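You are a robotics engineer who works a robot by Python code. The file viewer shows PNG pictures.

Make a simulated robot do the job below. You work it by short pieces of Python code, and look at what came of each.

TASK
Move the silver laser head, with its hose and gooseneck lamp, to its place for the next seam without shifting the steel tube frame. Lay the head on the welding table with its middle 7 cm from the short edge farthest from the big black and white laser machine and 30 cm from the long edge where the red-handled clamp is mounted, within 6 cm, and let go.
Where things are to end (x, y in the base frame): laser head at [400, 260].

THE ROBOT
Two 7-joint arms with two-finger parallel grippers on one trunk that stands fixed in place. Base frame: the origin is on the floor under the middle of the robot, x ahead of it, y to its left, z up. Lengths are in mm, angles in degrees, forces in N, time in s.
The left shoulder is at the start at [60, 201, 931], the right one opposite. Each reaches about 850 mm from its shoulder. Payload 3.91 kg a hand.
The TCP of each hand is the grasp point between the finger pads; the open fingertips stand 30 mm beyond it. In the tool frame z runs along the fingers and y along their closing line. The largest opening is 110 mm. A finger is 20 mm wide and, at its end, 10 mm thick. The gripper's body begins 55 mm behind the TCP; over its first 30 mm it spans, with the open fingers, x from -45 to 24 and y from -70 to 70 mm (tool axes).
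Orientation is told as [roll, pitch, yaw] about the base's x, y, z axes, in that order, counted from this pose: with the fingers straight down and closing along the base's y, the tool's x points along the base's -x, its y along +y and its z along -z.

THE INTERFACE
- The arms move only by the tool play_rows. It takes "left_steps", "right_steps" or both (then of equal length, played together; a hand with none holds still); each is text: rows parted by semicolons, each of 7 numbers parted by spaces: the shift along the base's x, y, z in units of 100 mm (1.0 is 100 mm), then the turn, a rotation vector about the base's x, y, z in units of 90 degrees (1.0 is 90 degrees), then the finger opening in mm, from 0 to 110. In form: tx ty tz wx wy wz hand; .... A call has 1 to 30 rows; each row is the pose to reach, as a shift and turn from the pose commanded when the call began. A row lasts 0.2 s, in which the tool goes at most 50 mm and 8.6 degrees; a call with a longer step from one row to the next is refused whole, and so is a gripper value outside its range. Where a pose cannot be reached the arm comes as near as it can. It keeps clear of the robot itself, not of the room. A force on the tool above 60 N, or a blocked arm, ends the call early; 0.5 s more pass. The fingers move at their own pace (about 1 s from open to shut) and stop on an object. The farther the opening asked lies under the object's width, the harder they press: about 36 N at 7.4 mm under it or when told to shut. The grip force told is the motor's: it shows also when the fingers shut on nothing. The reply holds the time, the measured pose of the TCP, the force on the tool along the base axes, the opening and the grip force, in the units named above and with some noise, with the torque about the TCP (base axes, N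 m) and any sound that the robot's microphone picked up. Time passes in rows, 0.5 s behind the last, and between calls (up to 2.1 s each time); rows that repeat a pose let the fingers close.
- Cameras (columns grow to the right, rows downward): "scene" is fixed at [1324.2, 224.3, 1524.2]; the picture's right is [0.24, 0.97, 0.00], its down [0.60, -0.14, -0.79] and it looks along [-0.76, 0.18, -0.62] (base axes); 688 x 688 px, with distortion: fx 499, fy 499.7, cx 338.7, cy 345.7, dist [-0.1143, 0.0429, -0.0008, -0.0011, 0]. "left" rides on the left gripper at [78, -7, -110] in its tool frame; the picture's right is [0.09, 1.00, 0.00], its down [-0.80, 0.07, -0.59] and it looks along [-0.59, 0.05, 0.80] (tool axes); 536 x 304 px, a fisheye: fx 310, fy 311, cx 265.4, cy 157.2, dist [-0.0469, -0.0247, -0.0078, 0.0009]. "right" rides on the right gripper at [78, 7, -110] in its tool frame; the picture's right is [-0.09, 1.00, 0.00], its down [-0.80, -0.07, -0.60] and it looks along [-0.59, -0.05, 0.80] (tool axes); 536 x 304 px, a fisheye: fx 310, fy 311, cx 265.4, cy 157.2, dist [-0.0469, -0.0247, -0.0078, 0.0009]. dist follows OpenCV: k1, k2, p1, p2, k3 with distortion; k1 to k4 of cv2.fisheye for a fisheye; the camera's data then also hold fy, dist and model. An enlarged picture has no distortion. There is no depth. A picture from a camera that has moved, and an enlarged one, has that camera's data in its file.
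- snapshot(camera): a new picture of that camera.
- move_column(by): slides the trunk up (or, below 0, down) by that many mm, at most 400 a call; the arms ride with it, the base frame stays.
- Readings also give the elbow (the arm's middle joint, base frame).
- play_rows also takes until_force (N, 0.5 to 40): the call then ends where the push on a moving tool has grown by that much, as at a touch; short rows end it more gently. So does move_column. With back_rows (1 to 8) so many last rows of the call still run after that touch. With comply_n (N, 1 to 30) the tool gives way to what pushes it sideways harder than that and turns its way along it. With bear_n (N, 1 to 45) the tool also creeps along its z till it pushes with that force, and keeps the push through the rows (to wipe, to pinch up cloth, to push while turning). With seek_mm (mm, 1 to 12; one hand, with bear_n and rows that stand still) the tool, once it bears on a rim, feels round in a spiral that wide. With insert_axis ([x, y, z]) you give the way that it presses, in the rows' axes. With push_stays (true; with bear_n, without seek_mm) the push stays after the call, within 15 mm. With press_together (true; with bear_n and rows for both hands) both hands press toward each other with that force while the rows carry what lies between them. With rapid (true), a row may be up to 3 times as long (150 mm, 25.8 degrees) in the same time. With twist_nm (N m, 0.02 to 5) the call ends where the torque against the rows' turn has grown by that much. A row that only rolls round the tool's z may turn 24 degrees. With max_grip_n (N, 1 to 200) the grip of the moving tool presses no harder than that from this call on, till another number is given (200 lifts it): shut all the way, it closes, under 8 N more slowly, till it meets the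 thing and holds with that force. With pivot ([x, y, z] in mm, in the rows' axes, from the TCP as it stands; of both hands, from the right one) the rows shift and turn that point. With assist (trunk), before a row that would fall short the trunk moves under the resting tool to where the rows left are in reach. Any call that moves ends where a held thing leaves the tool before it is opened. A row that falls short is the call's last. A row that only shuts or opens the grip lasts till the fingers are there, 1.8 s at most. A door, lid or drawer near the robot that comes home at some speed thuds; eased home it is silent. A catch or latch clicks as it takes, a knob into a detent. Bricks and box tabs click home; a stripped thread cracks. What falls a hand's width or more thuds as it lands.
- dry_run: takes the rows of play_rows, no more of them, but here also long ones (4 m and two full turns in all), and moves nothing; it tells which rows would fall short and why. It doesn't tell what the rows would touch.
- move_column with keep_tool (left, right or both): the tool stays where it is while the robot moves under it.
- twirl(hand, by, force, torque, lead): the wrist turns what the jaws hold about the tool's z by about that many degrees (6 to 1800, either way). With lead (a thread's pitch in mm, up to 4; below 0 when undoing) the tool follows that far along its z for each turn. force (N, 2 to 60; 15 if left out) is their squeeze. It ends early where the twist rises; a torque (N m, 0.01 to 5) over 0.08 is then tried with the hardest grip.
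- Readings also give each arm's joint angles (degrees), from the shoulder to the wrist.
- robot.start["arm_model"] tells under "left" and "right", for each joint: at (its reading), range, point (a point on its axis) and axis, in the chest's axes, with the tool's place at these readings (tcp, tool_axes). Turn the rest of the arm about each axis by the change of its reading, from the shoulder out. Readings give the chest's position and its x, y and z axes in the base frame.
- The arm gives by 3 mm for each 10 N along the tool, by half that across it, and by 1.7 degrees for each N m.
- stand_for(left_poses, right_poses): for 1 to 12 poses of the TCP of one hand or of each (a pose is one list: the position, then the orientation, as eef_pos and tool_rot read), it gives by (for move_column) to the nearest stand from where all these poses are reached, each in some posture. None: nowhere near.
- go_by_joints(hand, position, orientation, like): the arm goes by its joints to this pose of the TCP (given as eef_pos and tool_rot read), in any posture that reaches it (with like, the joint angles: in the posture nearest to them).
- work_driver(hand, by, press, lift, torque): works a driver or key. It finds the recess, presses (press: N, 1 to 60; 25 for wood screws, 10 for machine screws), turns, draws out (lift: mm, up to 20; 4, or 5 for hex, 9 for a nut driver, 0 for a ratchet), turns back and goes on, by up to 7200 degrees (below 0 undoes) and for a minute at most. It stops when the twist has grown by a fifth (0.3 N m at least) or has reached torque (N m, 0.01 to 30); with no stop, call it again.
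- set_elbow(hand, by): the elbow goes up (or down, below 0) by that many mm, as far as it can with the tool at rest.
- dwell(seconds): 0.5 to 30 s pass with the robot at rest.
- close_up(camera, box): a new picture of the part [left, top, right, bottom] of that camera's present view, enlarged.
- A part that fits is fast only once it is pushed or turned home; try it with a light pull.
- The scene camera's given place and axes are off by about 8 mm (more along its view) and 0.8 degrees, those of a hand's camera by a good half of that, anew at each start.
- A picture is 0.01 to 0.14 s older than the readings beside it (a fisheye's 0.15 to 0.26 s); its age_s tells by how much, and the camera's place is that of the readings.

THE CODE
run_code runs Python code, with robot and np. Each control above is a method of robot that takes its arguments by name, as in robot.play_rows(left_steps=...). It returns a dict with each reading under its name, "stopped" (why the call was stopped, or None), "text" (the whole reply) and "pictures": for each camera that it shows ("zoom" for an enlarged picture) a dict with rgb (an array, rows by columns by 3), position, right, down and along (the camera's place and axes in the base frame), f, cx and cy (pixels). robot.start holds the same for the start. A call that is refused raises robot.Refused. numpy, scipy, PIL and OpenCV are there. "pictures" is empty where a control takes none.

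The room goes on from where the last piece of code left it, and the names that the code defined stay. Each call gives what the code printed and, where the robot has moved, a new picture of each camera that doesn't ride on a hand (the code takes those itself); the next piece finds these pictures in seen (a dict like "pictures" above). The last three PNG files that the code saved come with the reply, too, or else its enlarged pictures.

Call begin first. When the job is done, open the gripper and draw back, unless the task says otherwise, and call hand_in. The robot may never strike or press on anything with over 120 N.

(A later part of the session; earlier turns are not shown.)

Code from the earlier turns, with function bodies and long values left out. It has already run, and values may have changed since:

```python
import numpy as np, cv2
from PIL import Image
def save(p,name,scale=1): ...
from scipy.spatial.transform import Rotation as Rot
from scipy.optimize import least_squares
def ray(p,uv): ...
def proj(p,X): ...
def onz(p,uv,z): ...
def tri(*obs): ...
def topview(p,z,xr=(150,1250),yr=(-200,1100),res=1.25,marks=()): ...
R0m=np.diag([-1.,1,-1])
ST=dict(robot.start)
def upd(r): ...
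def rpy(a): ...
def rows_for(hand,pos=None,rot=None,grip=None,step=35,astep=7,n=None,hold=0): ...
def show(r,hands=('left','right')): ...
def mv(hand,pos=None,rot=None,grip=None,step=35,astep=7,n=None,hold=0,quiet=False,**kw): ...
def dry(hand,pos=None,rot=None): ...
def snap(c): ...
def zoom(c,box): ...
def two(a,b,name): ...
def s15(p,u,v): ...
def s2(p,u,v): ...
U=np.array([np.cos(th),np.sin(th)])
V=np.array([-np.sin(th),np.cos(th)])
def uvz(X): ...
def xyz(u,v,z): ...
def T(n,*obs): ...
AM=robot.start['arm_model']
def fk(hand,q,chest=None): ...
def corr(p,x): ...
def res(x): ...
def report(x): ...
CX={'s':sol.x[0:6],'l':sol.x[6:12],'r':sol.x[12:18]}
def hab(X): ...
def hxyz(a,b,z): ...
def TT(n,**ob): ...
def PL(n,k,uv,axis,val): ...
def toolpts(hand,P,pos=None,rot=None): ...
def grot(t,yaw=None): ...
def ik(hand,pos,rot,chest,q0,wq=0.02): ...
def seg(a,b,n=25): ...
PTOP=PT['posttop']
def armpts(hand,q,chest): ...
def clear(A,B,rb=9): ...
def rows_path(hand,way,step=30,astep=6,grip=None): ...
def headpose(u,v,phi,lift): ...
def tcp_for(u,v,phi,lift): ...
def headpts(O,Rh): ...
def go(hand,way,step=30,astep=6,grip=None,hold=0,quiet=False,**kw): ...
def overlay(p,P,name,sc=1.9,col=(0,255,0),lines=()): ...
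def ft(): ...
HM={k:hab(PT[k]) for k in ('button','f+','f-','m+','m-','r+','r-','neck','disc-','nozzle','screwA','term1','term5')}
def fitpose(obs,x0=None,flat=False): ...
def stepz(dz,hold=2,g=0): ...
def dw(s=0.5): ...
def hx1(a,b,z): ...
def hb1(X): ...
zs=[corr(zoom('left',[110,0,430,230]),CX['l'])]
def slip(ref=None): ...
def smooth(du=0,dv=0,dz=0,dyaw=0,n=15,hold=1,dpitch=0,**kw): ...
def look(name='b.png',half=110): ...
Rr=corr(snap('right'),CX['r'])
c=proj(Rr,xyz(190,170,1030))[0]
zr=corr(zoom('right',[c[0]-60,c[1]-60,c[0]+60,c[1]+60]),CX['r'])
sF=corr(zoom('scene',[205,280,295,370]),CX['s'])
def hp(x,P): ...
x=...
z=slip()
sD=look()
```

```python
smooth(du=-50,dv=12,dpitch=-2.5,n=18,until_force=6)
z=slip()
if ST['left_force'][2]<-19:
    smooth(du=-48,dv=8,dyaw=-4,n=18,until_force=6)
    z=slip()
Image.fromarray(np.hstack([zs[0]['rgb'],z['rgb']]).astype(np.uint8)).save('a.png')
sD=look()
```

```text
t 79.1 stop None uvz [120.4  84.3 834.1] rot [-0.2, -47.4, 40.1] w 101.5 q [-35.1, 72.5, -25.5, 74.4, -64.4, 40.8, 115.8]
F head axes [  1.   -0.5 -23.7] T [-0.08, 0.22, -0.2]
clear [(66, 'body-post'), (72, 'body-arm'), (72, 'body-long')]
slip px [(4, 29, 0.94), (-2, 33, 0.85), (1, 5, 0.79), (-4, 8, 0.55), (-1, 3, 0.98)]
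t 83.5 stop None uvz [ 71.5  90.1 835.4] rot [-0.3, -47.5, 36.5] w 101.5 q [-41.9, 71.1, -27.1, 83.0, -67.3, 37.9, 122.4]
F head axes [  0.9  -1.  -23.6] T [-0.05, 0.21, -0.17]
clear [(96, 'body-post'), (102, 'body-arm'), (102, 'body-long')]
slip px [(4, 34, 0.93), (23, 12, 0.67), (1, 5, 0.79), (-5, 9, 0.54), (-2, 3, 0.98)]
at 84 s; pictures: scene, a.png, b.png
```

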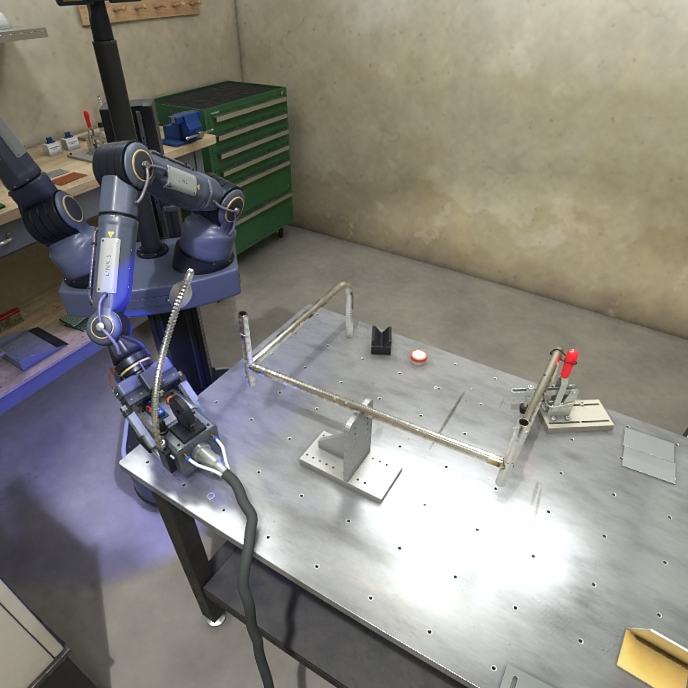

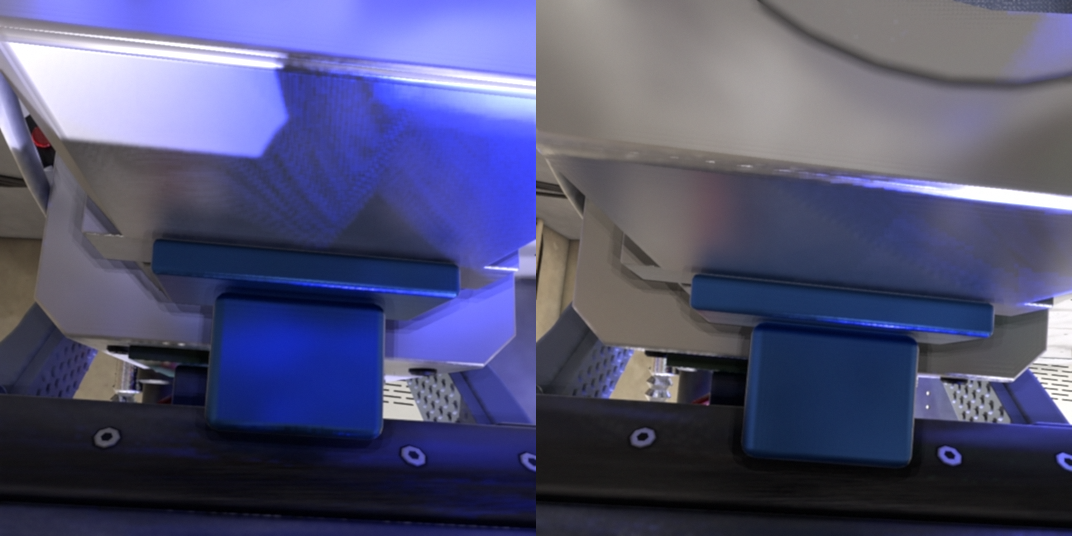

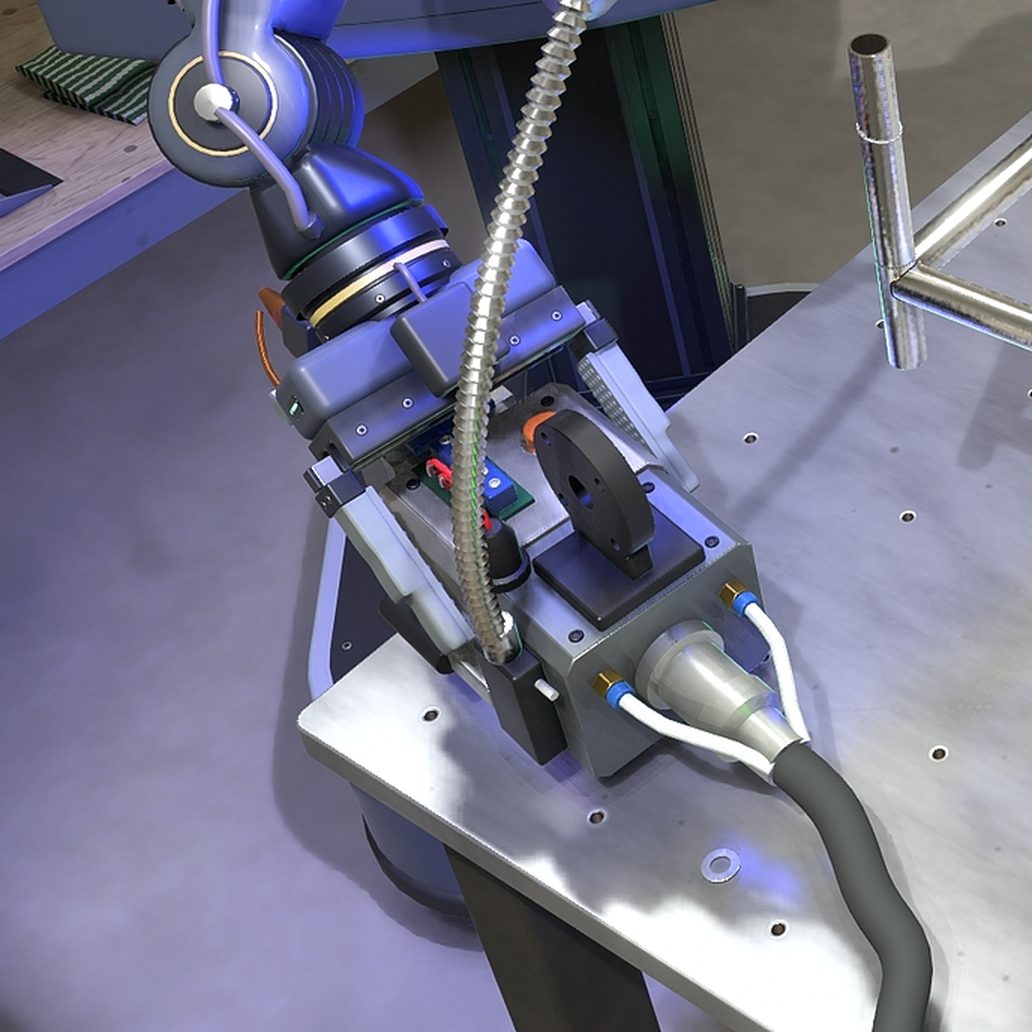

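```python
p=np.array(ST['left_eef_pos']); 
s,n=rows_path('left',[(p+np.r_[-8*U,0],grot(47.5,-45.5)),(xyz(50,220,835),grot(47.5,-45.5)),(xyz(62,365,835),grot(47.5,-45.5))],step=25,astep=6); print(n,robot.dry_run(left_steps=s)['text'])
smooth(du=-3,dyaw=-20,n=20,until_force=6)
z=slip()
Image.fromarray(np.hstack([zs[0]['rgb'],z['rgb']]).astype(np.uint8)).save('a.png')
sD=look()
```

```text
26 every row is in reach
t 87.9 stop None uvz [ 69.6  91.3 835.3] rot [-0.1, -47.4, 15.9] w 101.5 q [-46.0, 69.3, -36.3, 93.9, -98.2, 17.3, 141.1]
F head axes [  0.6   0.3 -23.8] T [0.04, 0.38, 0.07]
clear [(81, 'body-post'), (87, 'body-arm'), (87, 'body-long')]
slip px [(12, -9, 0.86), (-18, 7, 0.83), (2, 9, 0.75), (-12, -58, 0.49), (10, 21, 0.92)]
at 89 s; pictures: scene, a.png, b.png
```

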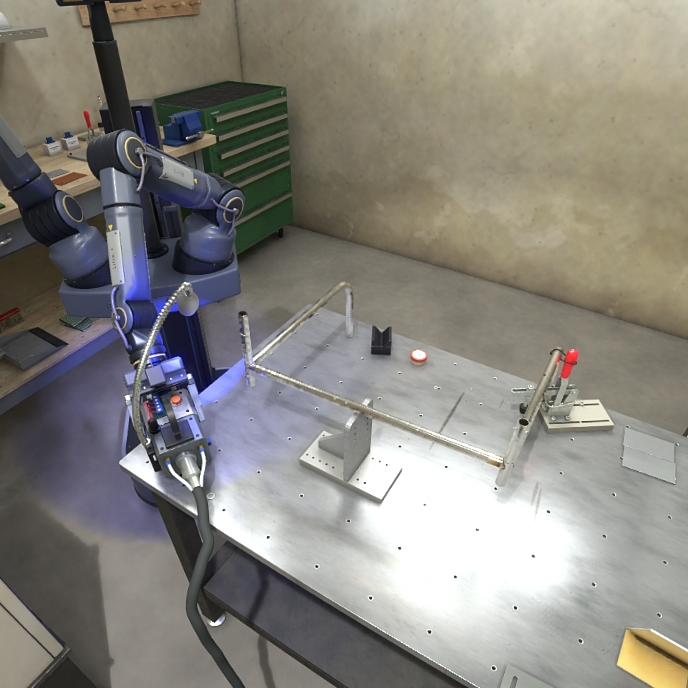

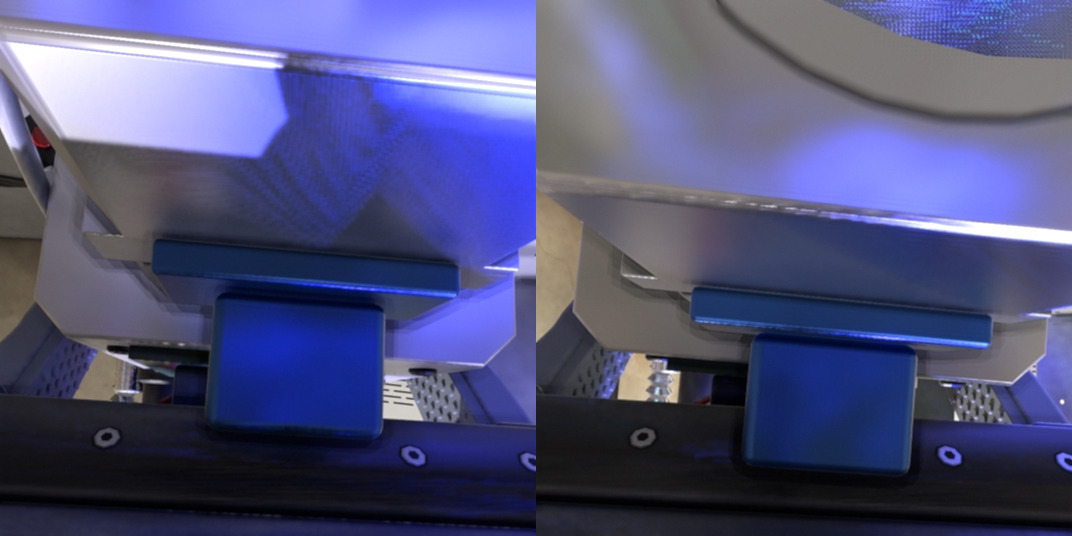

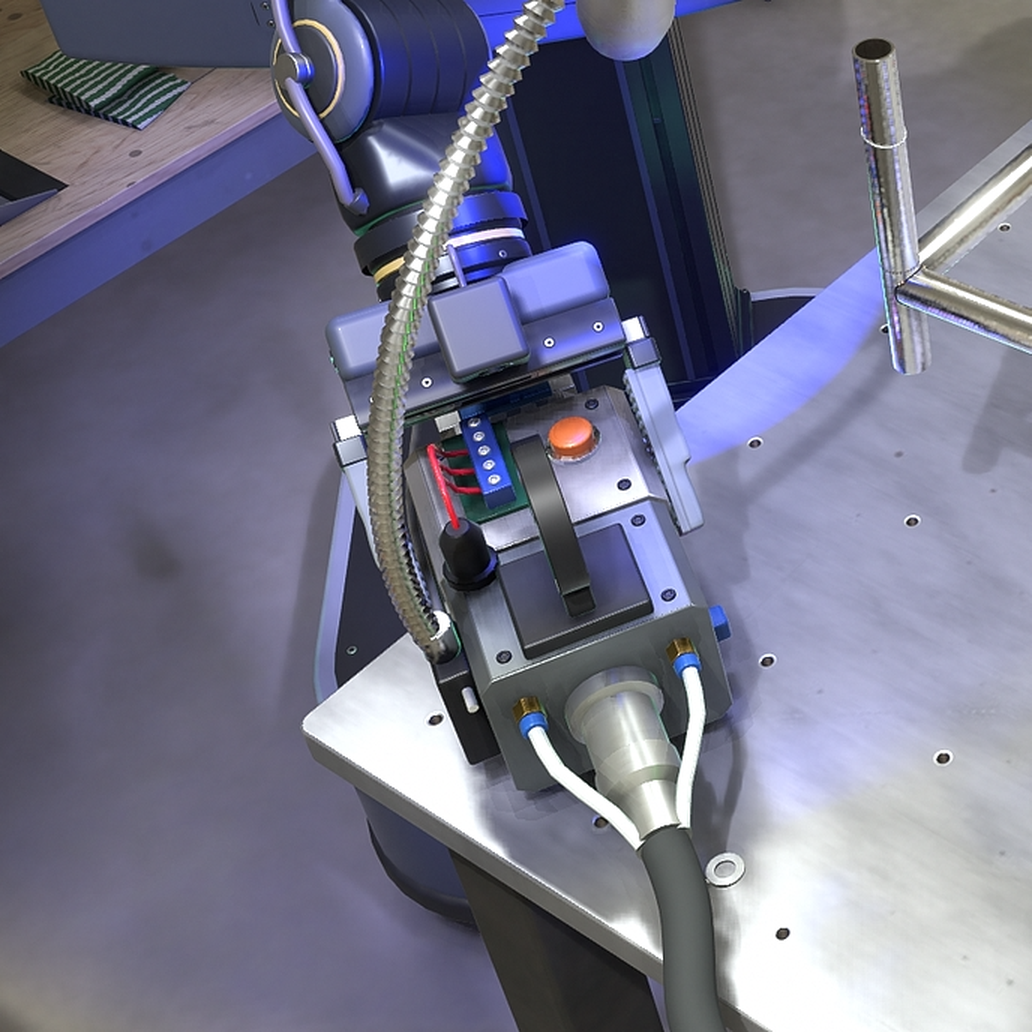

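```python
print(ST['left_elbow'],ST['left_joint angles'])
ch=ST['chest position']
def swivel_solutions(p,rr,ch,angs):
    Rt=rr.as_matrix()@R0m; W=p-205*Rt[:,2]; S=np.array(AM['left']['point'][1])+ch
    d=np.linalg.norm(W-S); n=(W-S)/d; l1,l2=338,312; a=(l1*l1-l2*l2+d*d)/(2*d); h=np.sqrt(l1*l1-a*a)
    up=np.array([0,0,1.])-n*n[2]; up/=np.linalg.norm(up); lf=np.cross(up,n); out=[]
    for g in angs:
        E=S+a*n+h*(np.cos(np.radians(g))*up+np.sin(np.radians(g))*lf)
        f=(W-E)/l2; q6=np.degrees(np.arccos(f@Rt[:,2]))
        def fn(q):
            pp,Rq,pts,_=fk('left',q,ch); return np.r_[pp-p,Rot.from_matrix(Rq@Rt.T).as_rotvec(degrees=True)*5,(pts[3]-E)]
        s=least_squares(fn,np.array([-20,60,g,90,-60,20,60.]))
        out.append((g,E.round(),s.x.round()))
    return out
for (u,v,yaw) in [(70,91,16),(66,91,0),(64,91,-15),(62,91,-30),(62,91,-45),(52,220,-45),(62,365,-45)]:
    print(u,v,yaw)
    for g,E,q in swivel_solutions(xyz(u,v,835),grot(47.5,yaw),ch,[-30,-10,10,30]): print('   ',g,E,q)
p=np.array(ST['left_eef_pos']); 
s,n=rows_path('left',[(p+np.r_[-8*U,0],grot(47.5,-45.5)),(xyz(50,220,835),grot(47.5,-45.5)),(xyz(62,365,835),grot(47.5,-45.5))],step=25,astep=4); print(n,robot.dry_run(left_steps=s)['text'])
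```

```text
[280.1, 28.3, 1228.5] [-46.0, 69.3, -36.3, 93.9, -98.2, 17.3, 141.1]
70 91 16
    -30 [ 260.  -19. 1206.] [-53.  76. -48.  93. -95.   7. 147.]
    -10 [ 295.   50. 1234.] [ -42.   67.  -30.   93. -100.   22.  139.]
    10 [ 329.  125. 1234.] [ -27.   63.  -10.   93. -107.   37.  132.]
    30 [ 357.  196. 1206.] [ -12.   63.   12.   93. -115.   51.  124.]
66 91 0
    -30 [ 267.   -5. 1214.] [-51.  74. -50.  99. -13. -15.  51.]
    -10 [ 299.   69. 1243.] [ -39.   65.  -32.   99. -150.   18.  173.]
    10 [ 328.  149. 1243.] [ -24.   59.  -11.   99. -132.   28.  141.]
    30 [ 351.  226. 1214.] [  -7.   60.   12.   99. -129.   40.  122.]
64 91 -15
    -30 [ 282.   13. 1217.] [-47.  73. -51. 101. -36. -28.  58.]
    -10 [ 307.   90. 1246.] [-35.  63. -33. 101. -16. -21.  23.]
    10 [ 330.  174. 1246.] [ -20.   57.  -11.  101. -165.   21.  157.]
    30 [ 346.  254. 1217.] [  -2.   57.   12.  101. -145.   28.  122.]
62 91 -30
    -30 [ 300.   34. 1215.] [-42.  72. -52.  99. -51. -40.  57.]
    -10 [ 318.  113. 1244.] [-31.  62. -34.  99. -48. -28.  39.]
    10 [ 333.  198. 1244.] [-15.  56. -12.  99. -30. -18.   7.]
    30 [ 342.  278. 1215.] [   3.   56.   12.   99. -167.   15.  130.]
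62 91 -45
    -30 [ 319.   58. 1208.] [-37.  71. -53.  95. -64. -51.  55.]
    -10 [ 330.  135. 1236.] [-26.  62. -34.  95. -71. -37.  47.]
    10 [ 338.  217. 1236.] [-10.  56. -12.  95. -77. -22.  39.]
    30 [ 340.  295. 1208.] [  6.  56.  12.  95. -76.  -7.  24.]
52 220 -45
    -30 [ 319.   97. 1235.] [-33.  64. -57. 116. -63. -63.  36.]
    -10 [ 313.  187. 1267.] [-20.  52. -39. 116. -68. -47.  27.]
    10 [ 300.  281. 1267.] [ -0.  45. -14. 116. -69. -31.  17.]
    30 [ 282.  369. 1235.] [ 23.  45.  14. 116. -61. -15.  -3.]
62 365 -45
    -30 [ 333.  203. 1244.] [-14.  56. -62. 126. -77. -74.  17.]
    -10 [ 288.  287. 1277.] [  0.  42. -42. 126. -83. -55.  14.]
    10 [ 234.  371. 1277.] [ 25.  34. -12. 126. -90. -37.  12.]
    30 [ 177.  446. 1244.] [  55.   36.   23.  126. -101.  -19.   16.]
28 every row is in reach
at 89 s; pictures: scene
```

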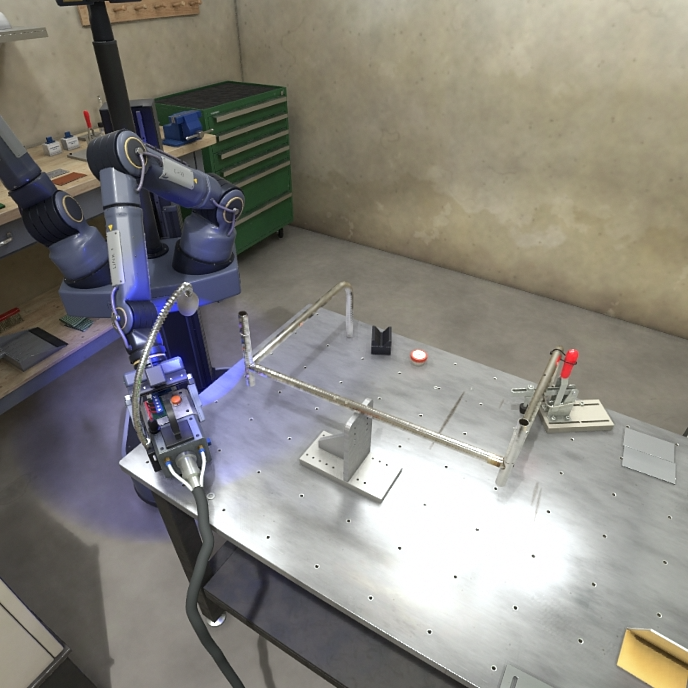

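```python
smooth(dz=-4,dpitch=-1.5,dyaw=-7,n=16,until_force=6); print(ST['left_elbow'])
if ST['left_force'][2]<-17:
    smooth(du=-3,dyaw=-8,n=18,until_force=6); print(ST['left_elbow'])
z=corr(zoom('left',[110,0,430,230]),CX['l'])
Image.fromarray(np.hstack([zs[0]['rgb'],z['rgb']]).astype(np.uint8)).save('a.png')
sD=look()
```

```text
t 92.8 stop None uvz [ 68.8  92.5 831.5] rot [-0.6, -49.0, 9.3] w 101.5 q [-37.6, 65.2, -26.3, 97.1, -123.8, 24.2, 153.2]
F head axes [  1.2   0.7 -23.9] T [0.05, 0.41, 0.1]
clear [(77, 'body-post'), (85, 'body-arm'), (85, 'body-long')]
[300.1, 74.1, 1238.5]
t 96.9 stop None uvz [ 66.1  90.9 830.5] rot [-0.4, -49.0, 1.6] w 101.5 q [-26.5, 60.8, -14.0, 99.3, -136.4, 28.9, 148.8]
F head axes [  0.5  -0.5 -24.7] T [0.09, 0.42, 0.12]
clear [(76, 'body-post'), (84, 'body-arm'), (84, 'body-long')]
[323.4, 136.1, 1244.6]
at 97 s; pictures: scene, a.png, b.png
```

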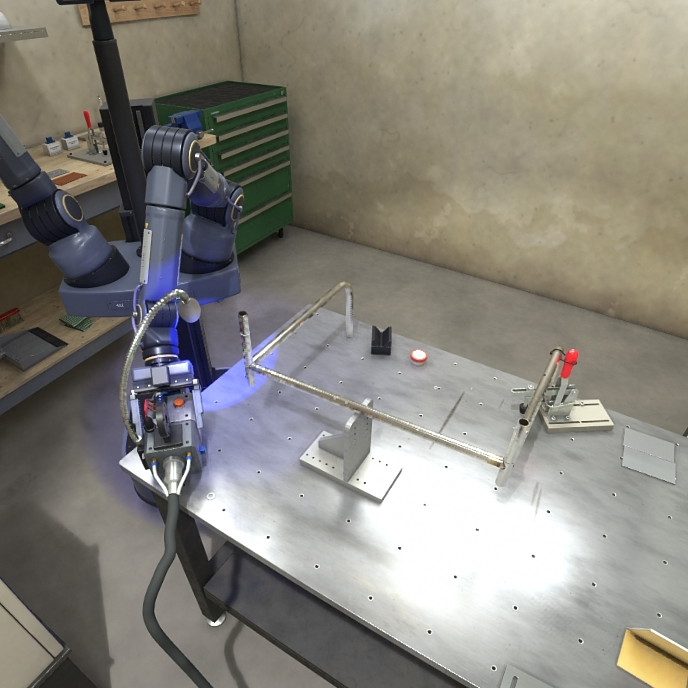

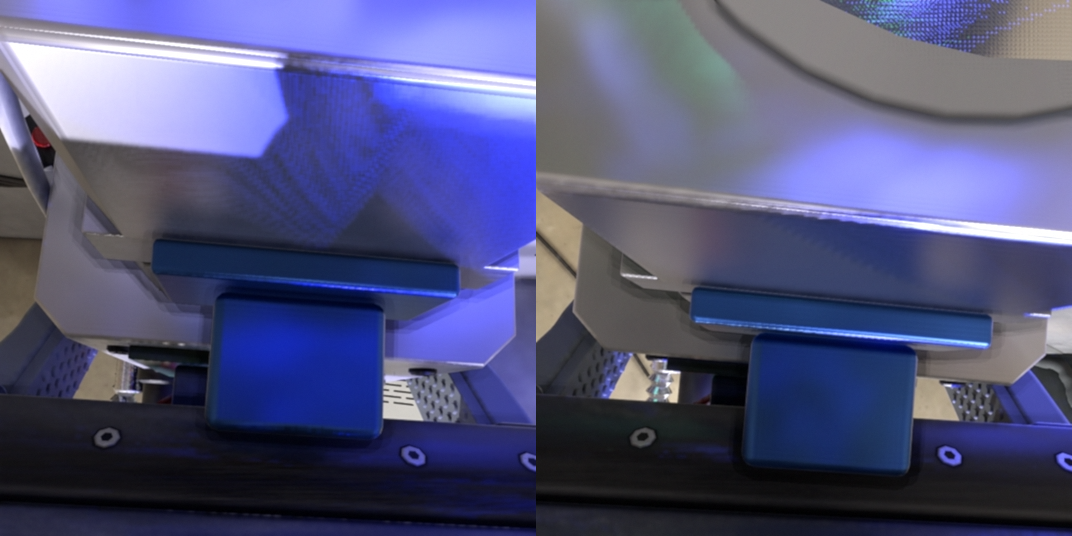

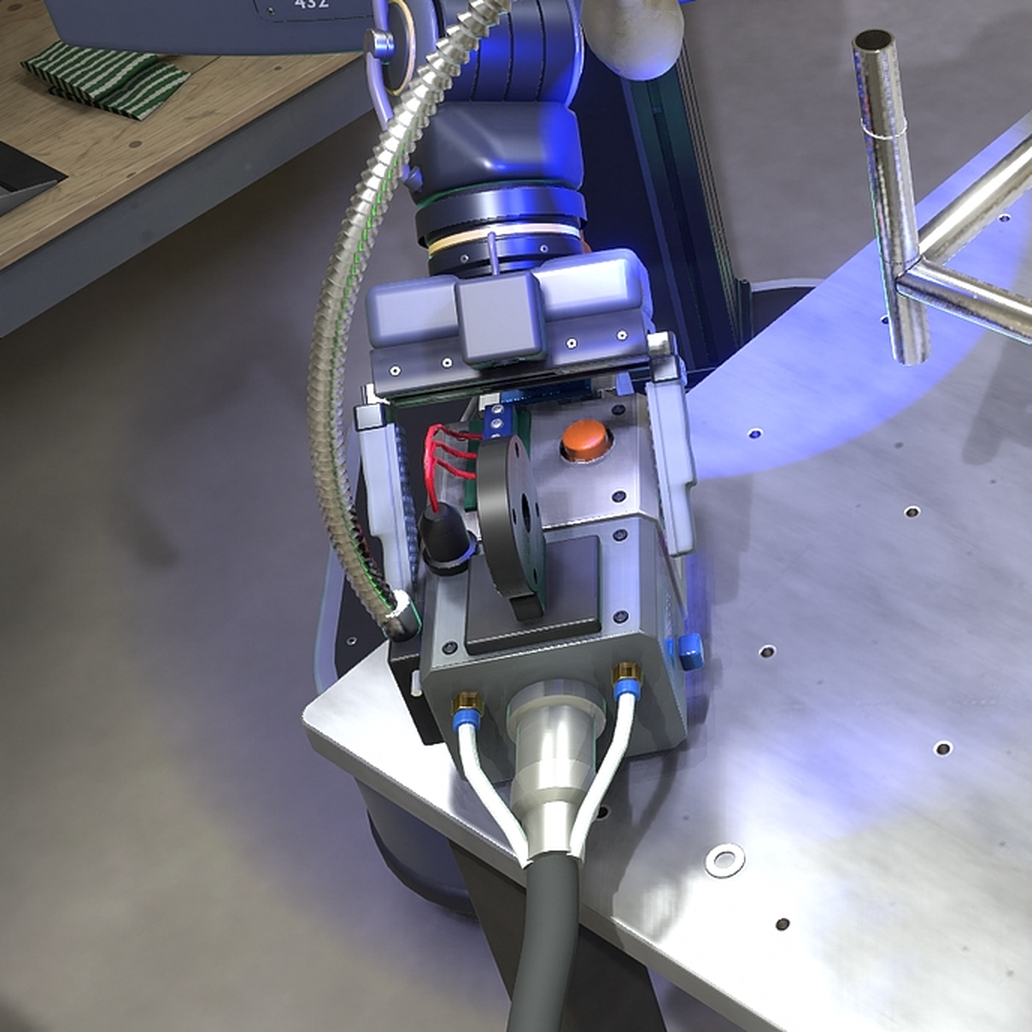

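```python
for i in range(2):
    if ST['left_force'][2]<-17 and ST['stopped'] is None:
        smooth(du=-1,dv=4,dyaw=-12,n=20,until_force=6); print(ST['left_elbow'])
z=corr(zoom('left',[110,0,430,230]),CX['l'])
Image.fromarray(np.hstack([zs[0]['rgb'],z['rgb']]).astype(np.uint8)).save('a.png')
sD=look()
p=np.array(ST['left_eef_pos']); 
s,n=rows_path('left',[(p+np.r_[-3*U+10*V,0],grot(49,-45.5)),(xyz(52,220,831),grot(49,-45.5)),(xyz(62,365,831),grot(49,-45.5))],step=15,astep=3); print(n,robot.dry_run(left_steps=s)['text'])
```

```text
t 102.1 stop None uvz [ 66.1  95.8 831.9] rot [-0.4, -49.1, -10.6] w 101.5 q [-11.1, 57.2, 0.7, 101.9, -150.8, 29.6, 139.5]
F head axes [  0.3  -0.5 -24.5] T [0.1, 0.5, 0.19]
clear [(70, 'body-post'), (72, 'body-arm'), (72, 'body-long')]
[338.3, 210.6, 1232.8]
t 106.7 stop None uvz [ 65.5  99.  832. ] rot [-0.3, -49.0, -22.7] w 101.5 q [9.8, 58.2, 22.0, 102.2, -152.9, 26.5, 114.1]
F head axes [  0.8   0.8 -24.4] T [0.14, 0.52, 0.23]
clear [(57, 'body-post'), (61, 'body-arm'), (61, 'body-long')]
[343.2, 307.5, 1194.3]
26 every row is in reach
at 107 s; pictures: scene, a.png, b.png
```

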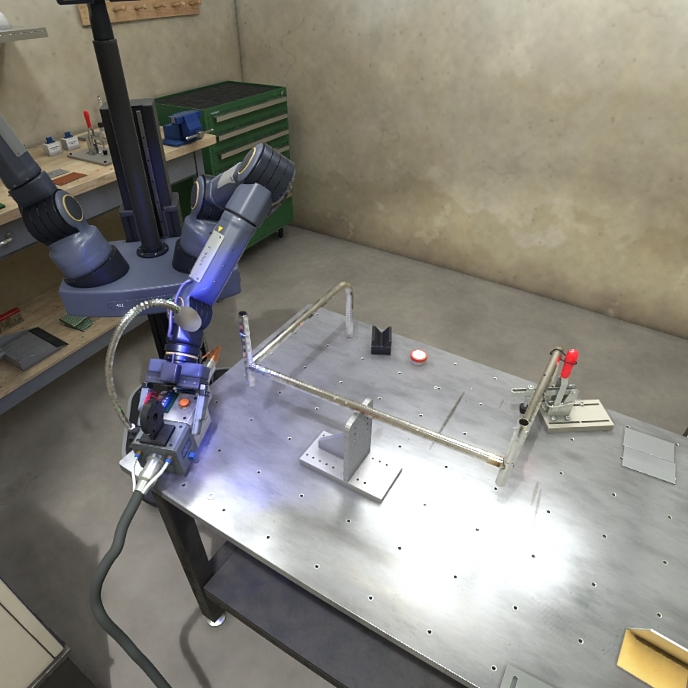

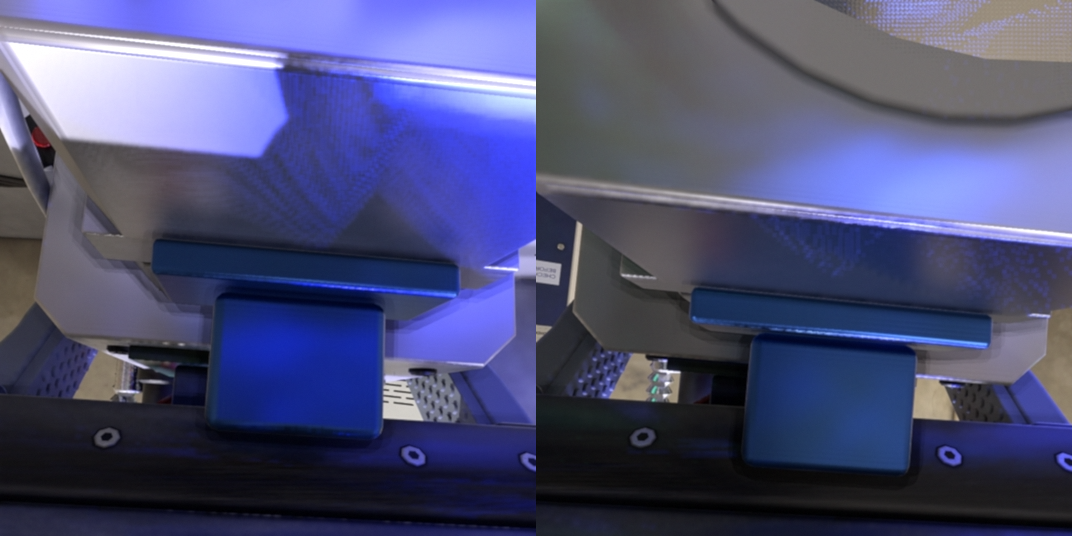

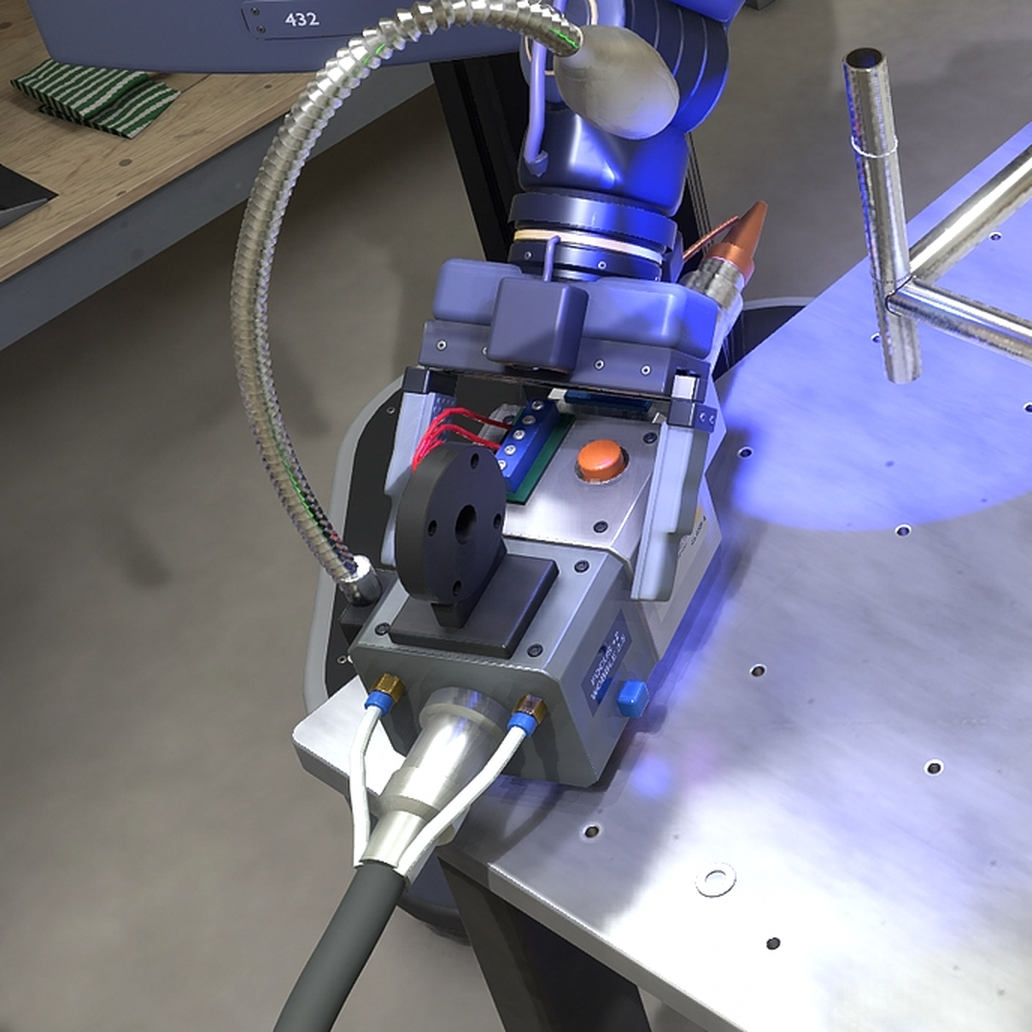

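```python
for i in range(2):
    if ST['left_force'][2]<-17 and ST['stopped'] is None:
        smooth(du=-8,dv=8,dyaw=-10,n=20,until_force=6); print(ST['left_elbow'])
z=corr(zoom('left',[110,0,430,230]),CX['l'])
sD=look('b.png',half=130)
Rr=corr(snap('right'),CX['r']); c=proj(Rr,xyz(130,150,1030))[0]; print(c)
zr=corr(zoom('right',[c[0]-110,max(0,c[1]-150),c[0]+110,max(0,c[1]-150)+220]),CX['r']); save(zr,'a.png',1.9)
Image.fromarray(np.hstack([zs[0]['rgb'],z['rgb']]).astype(np.uint8)).save('c.png')
```

```text
t 111.8 stop None uvz [ 57.1 107.8 830.3] rot [0.3, -49.0, -33.1] w 101.5 q [20.0, 59.8, 31.5, 102.8, -151.1, 20.6, 96.3]
F head axes [ -0.2   1.4 -25.7] T [0.15, 0.53, 0.3]
clear [(53, 'body-post'), (59, 'body-arm'), (59, 'body-long')]
[334.1, 354.3, 1166.0]
t 116.8 stop None uvz [ 50.2 115.7 831.9] rot [-0.2, -48.9, -42.6] w 101.5 q [24.7, 60.2, 34.1, 102.0, -144.6, 11.0, 79.7]
F head axes [ -0.4   0.7 -25.2] T [0.16, 0.53, 0.31]
clear [(50, 'body-post'), (58, 'body-arm'), (58, 'body-long')]
[327.5, 372.0, 1159.0]
[329.6 186.1]
at 117 s; pictures: scene, b.png, a.png, c.png
```

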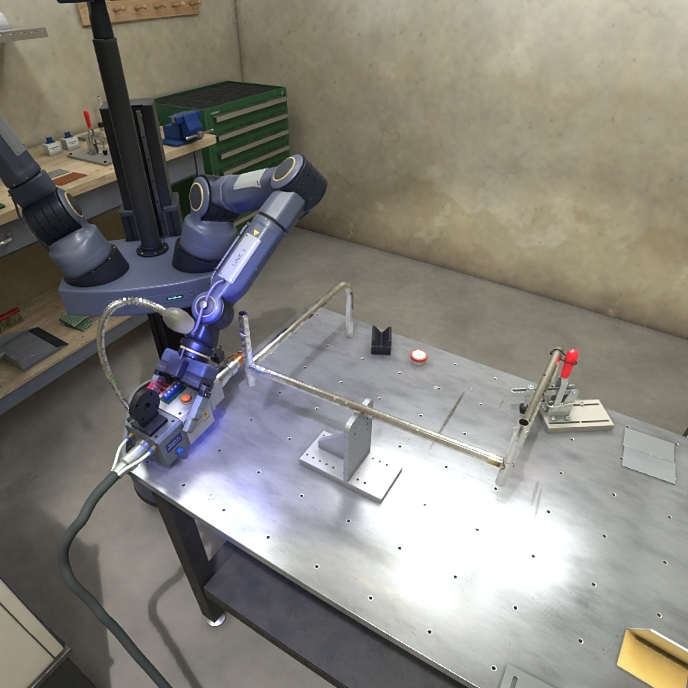

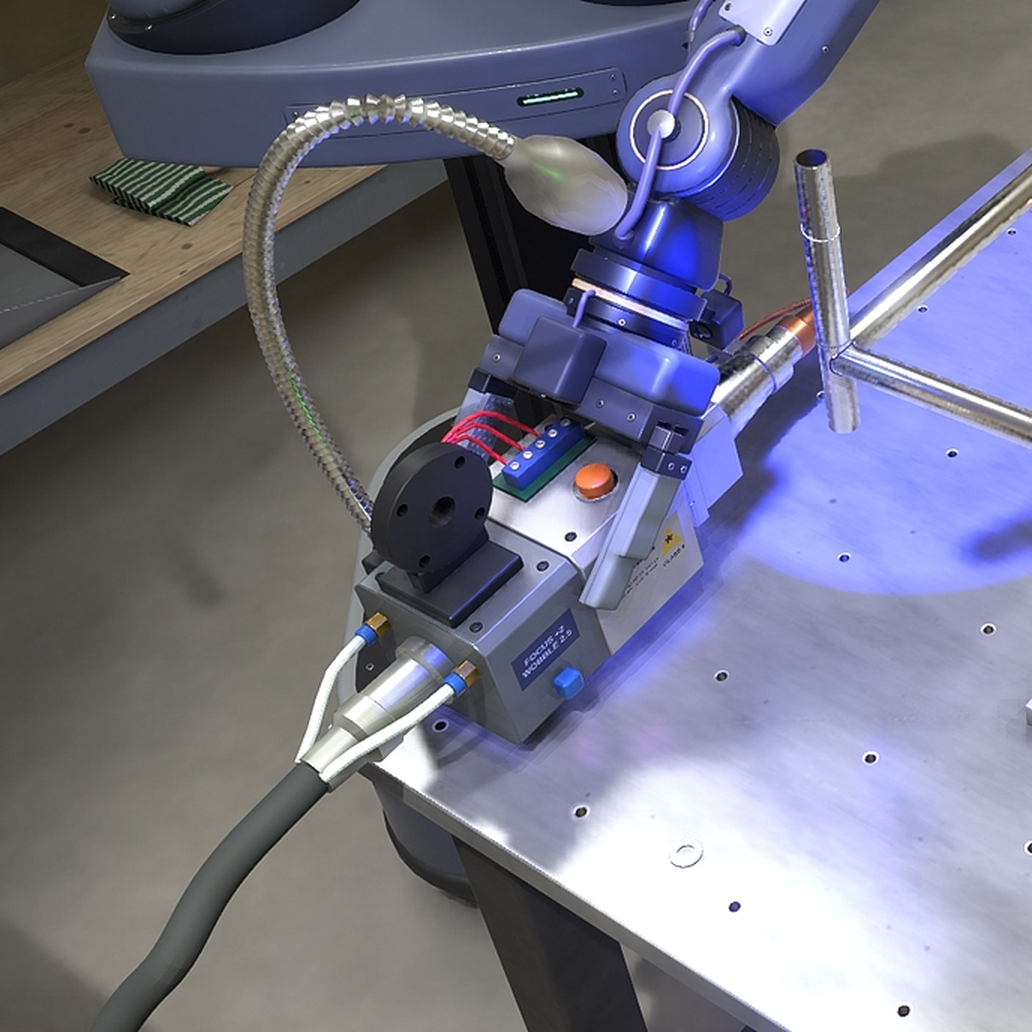

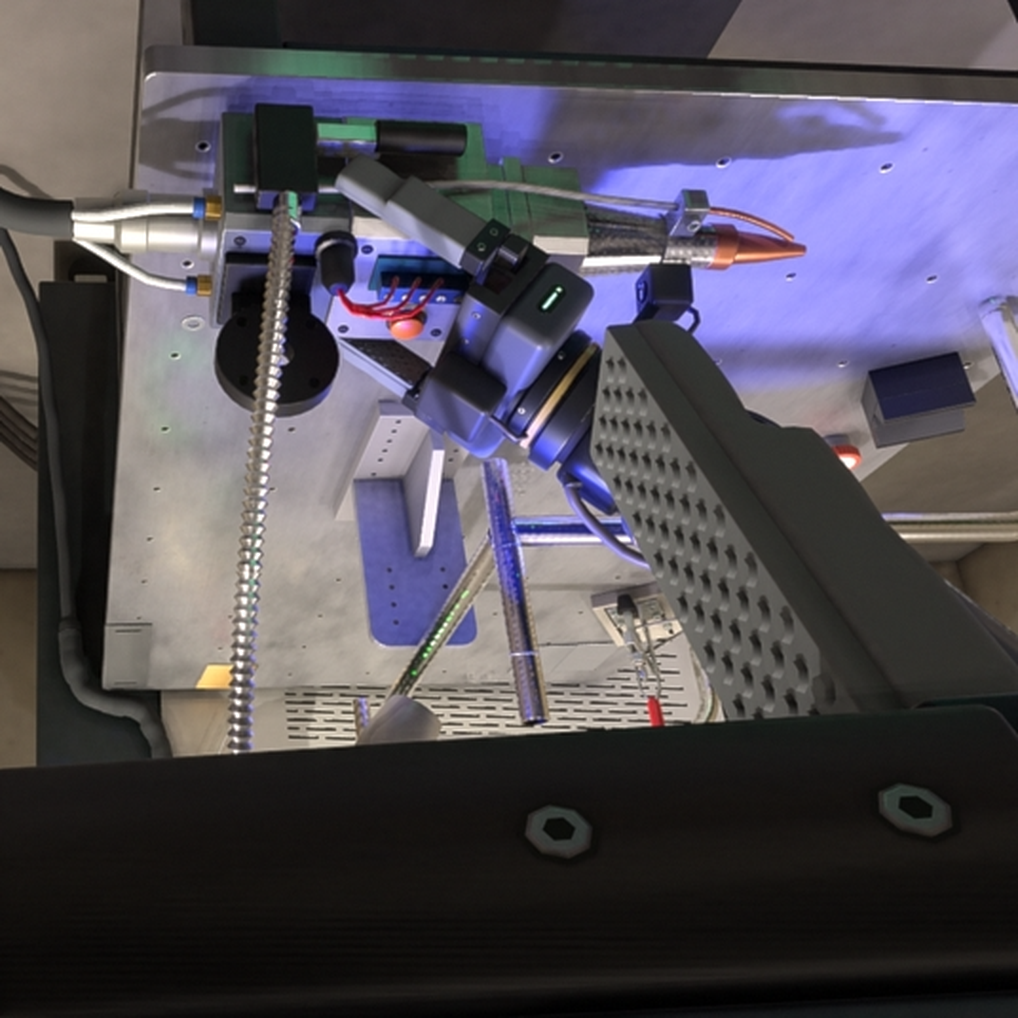

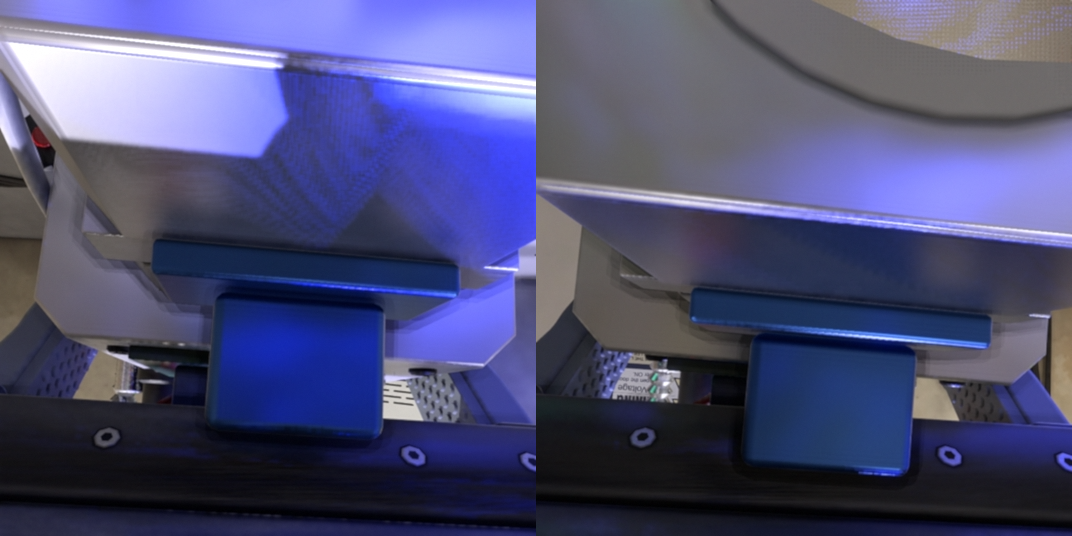

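```python
x=fitpose([(sD,1.5,{'button':(593,477),'m+':(570,537),'r+':(475,627),'term5':(514,466),'term1':(565,424),'neck':(510,148)}),(zr,1.9,{'nozzle':(806,250),'screwA':(694,227),'r-':(240,241),'button':(405,327),'m+':(343,331)})],x0=[570,70,10,0,0,-43])
print('lamp mouth',uvz(hp(x,[-19.6,81.4,1035.8])),'neck',uvz(hp(x,HM['neck'])),'nozzle',uvz(hp(x,HM['nozzle'])))
print('rear bottom',uvz(hp(x,[98,-41,749])),uvz(hp(x,[98,41,749])),'front',uvz(hp(x,[-35,-41,749])),uvz(hp(x,[-35,41,749])))
print('lamp tri',uvz(tri(s15(sD,605,208),(zr,(420/1.9,715/1.9)))[0]))
print('TCP',uvz(ST['left_eef_pos']))
```

```text
pose [564.4  78.7  10.9  -0.1   4.1 -42.9] uv [ 51.2 135.7] rms 1.5
lamp mouth [ 133.1  138.5 1047.2] neck [ 134.4   99.  1100. ] nozzle [ 41.3 359.8 816.5]
rear bottom [ 14.7  36.2 753. ] [ 96.7  39.9 752.8] front [  8.7 168.7 762.5] [ 90.6 172.4 762.4]
lamp tri [ 134.9  135.2 1046.5]
TCP [ 50.2 115.7 831.9]
at 117 s; pictures: none, as the robot has not moved
```

```python
smooth(du=-6,dv=25,dz=4,n=16,until_force=6); print(ST['left_elbow'])
if ST['left_force'][2]<-17 and ST['stopped'] is None:
    smooth(dv=30,n=16,until_force=6); print(ST['left_elbow'])
z=corr(zoom('left',[110,0,430,230]),CX['l'])
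sD=look('b.png',half=130)
Image.fromarray(np.hstack([zs[0]['rgb'],z['rgb']]).astype(np.uint8)).save('c.png')
```

```text
t 121.1 stop None uvz [ 43.3 141.  834. ] rot [-0.4, -48.9, -42.5] w 101.5 q [29.7, 58.7, 37.7, 107.2, -144.4, 13.1, 77.2]
F head axes [ -0.6   1.4 -24.9] T [0.17, 0.54, 0.32]
clear [(48, 'body-post'), (53, 'body-arm'), (53, 'body-long')]
[311.9, 393.6, 1160.3]
t 124.7 stop None uvz [ 43.8 169.9 835.2] rot [-0.4, -48.9, -42.5] w 101.5 q [36.5, 58.0, 41.6, 111.8, -143.3, 14.4, 72.3]
F head axes [  1.4   1.  -25.1] T [0.15, 0.53, 0.25]
clear [(44, 'body-post'), (47, 'body-arm'), (47, 'body-long')]
[290.8, 424.0, 1151.1]
at 125 s; pictures: scene, b.png, c.png
```

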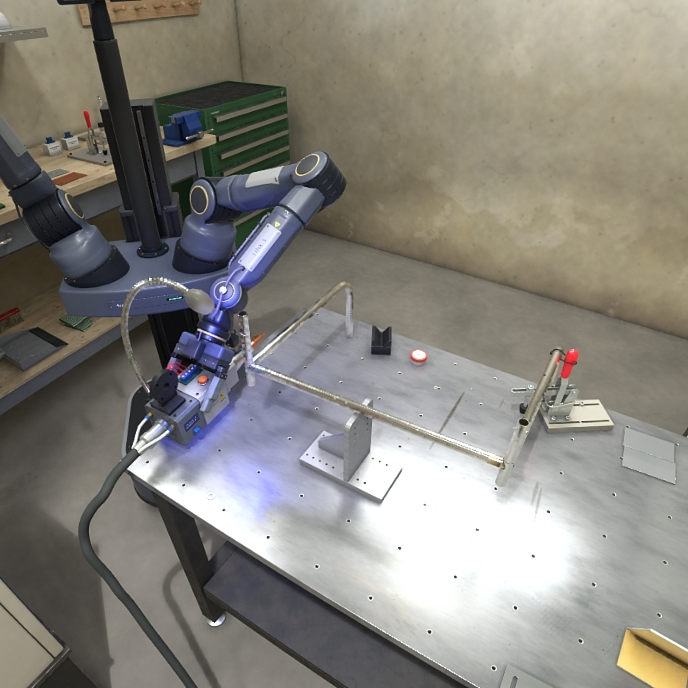

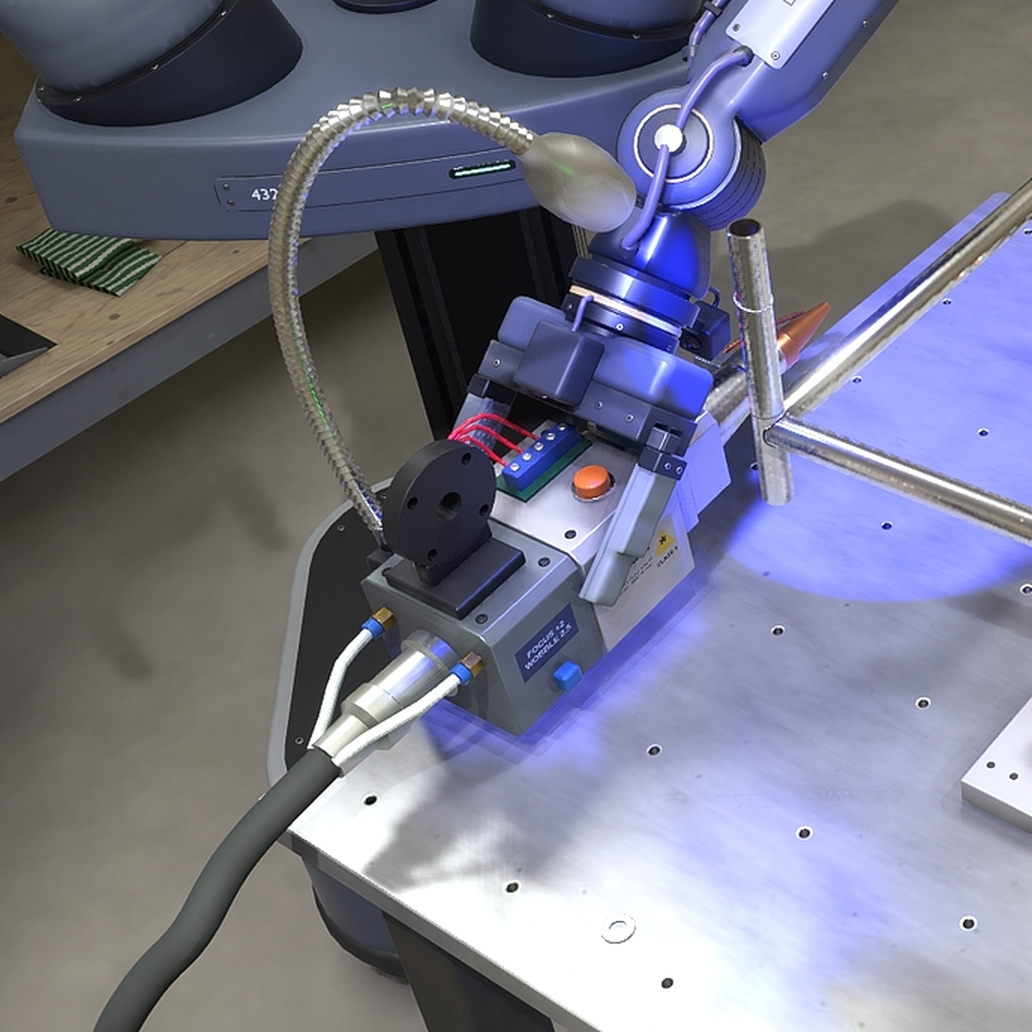

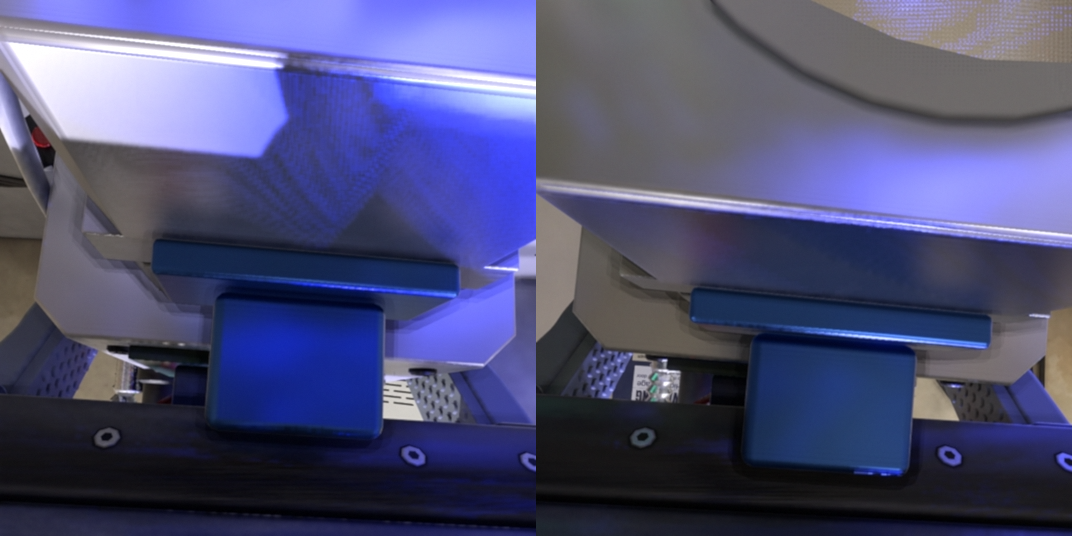

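```python
for i in range(2):
    if ST['left_force'][2]<-17 and ST['stopped'] is None:
        smooth(dv=45,n=18,until_force=5); print(ST['left_elbow'])
z=corr(zoom('left',[110,0,430,230]),CX['l'])
sD=look('b.png',half=130)
Image.fromarray(np.hstack([zs[0]['rgb'],z['rgb']]).astype(np.uint8)).save('c.png')
s,n=rows_path('left',[(xyz(48,310,835),grot(49,-43)),(xyz(62,358,835),grot(49,-44.5)),(xyz(62,358,820),grot(52,-44.5))],step=15,astep=3); print(n,robot.dry_run(left_steps=s)['text'])
```

```text
t 128.7 stop None uvz [ 42.2 216.1 834.8] rot [-0.5, -48.8, -42.6] w 101.5 q [46.3, 56.7, 45.8, 117.9, -143.8, 14.6, 67.6]
F head axes [  0.4  -0.  -25. ] T [0.14, 0.55, 0.27]
clear [(45, 'body-post'), (46, 'body-arm'), (57, 'body-long')]
[254.7, 459.4, 1148.1]
t 132.8 stop None uvz [ 42.  260.  835.1] rot [-0.4, -49.4, -42.6] w 101.5 q [56.5, 55.4, 49.4, 123.1, -143.9, 13.1, 62.3]
F head axes [  0.8   0.6 -23.4] T [0.14, 0.32, 0.31]
clear [(46, 'body-arm'), (66, 'body-post'), (76, 'body-long')]
[214.8, 484.6, 1142.1]
10 every row is in reach
at 133 s; pictures: scene, b.png, c.png
```

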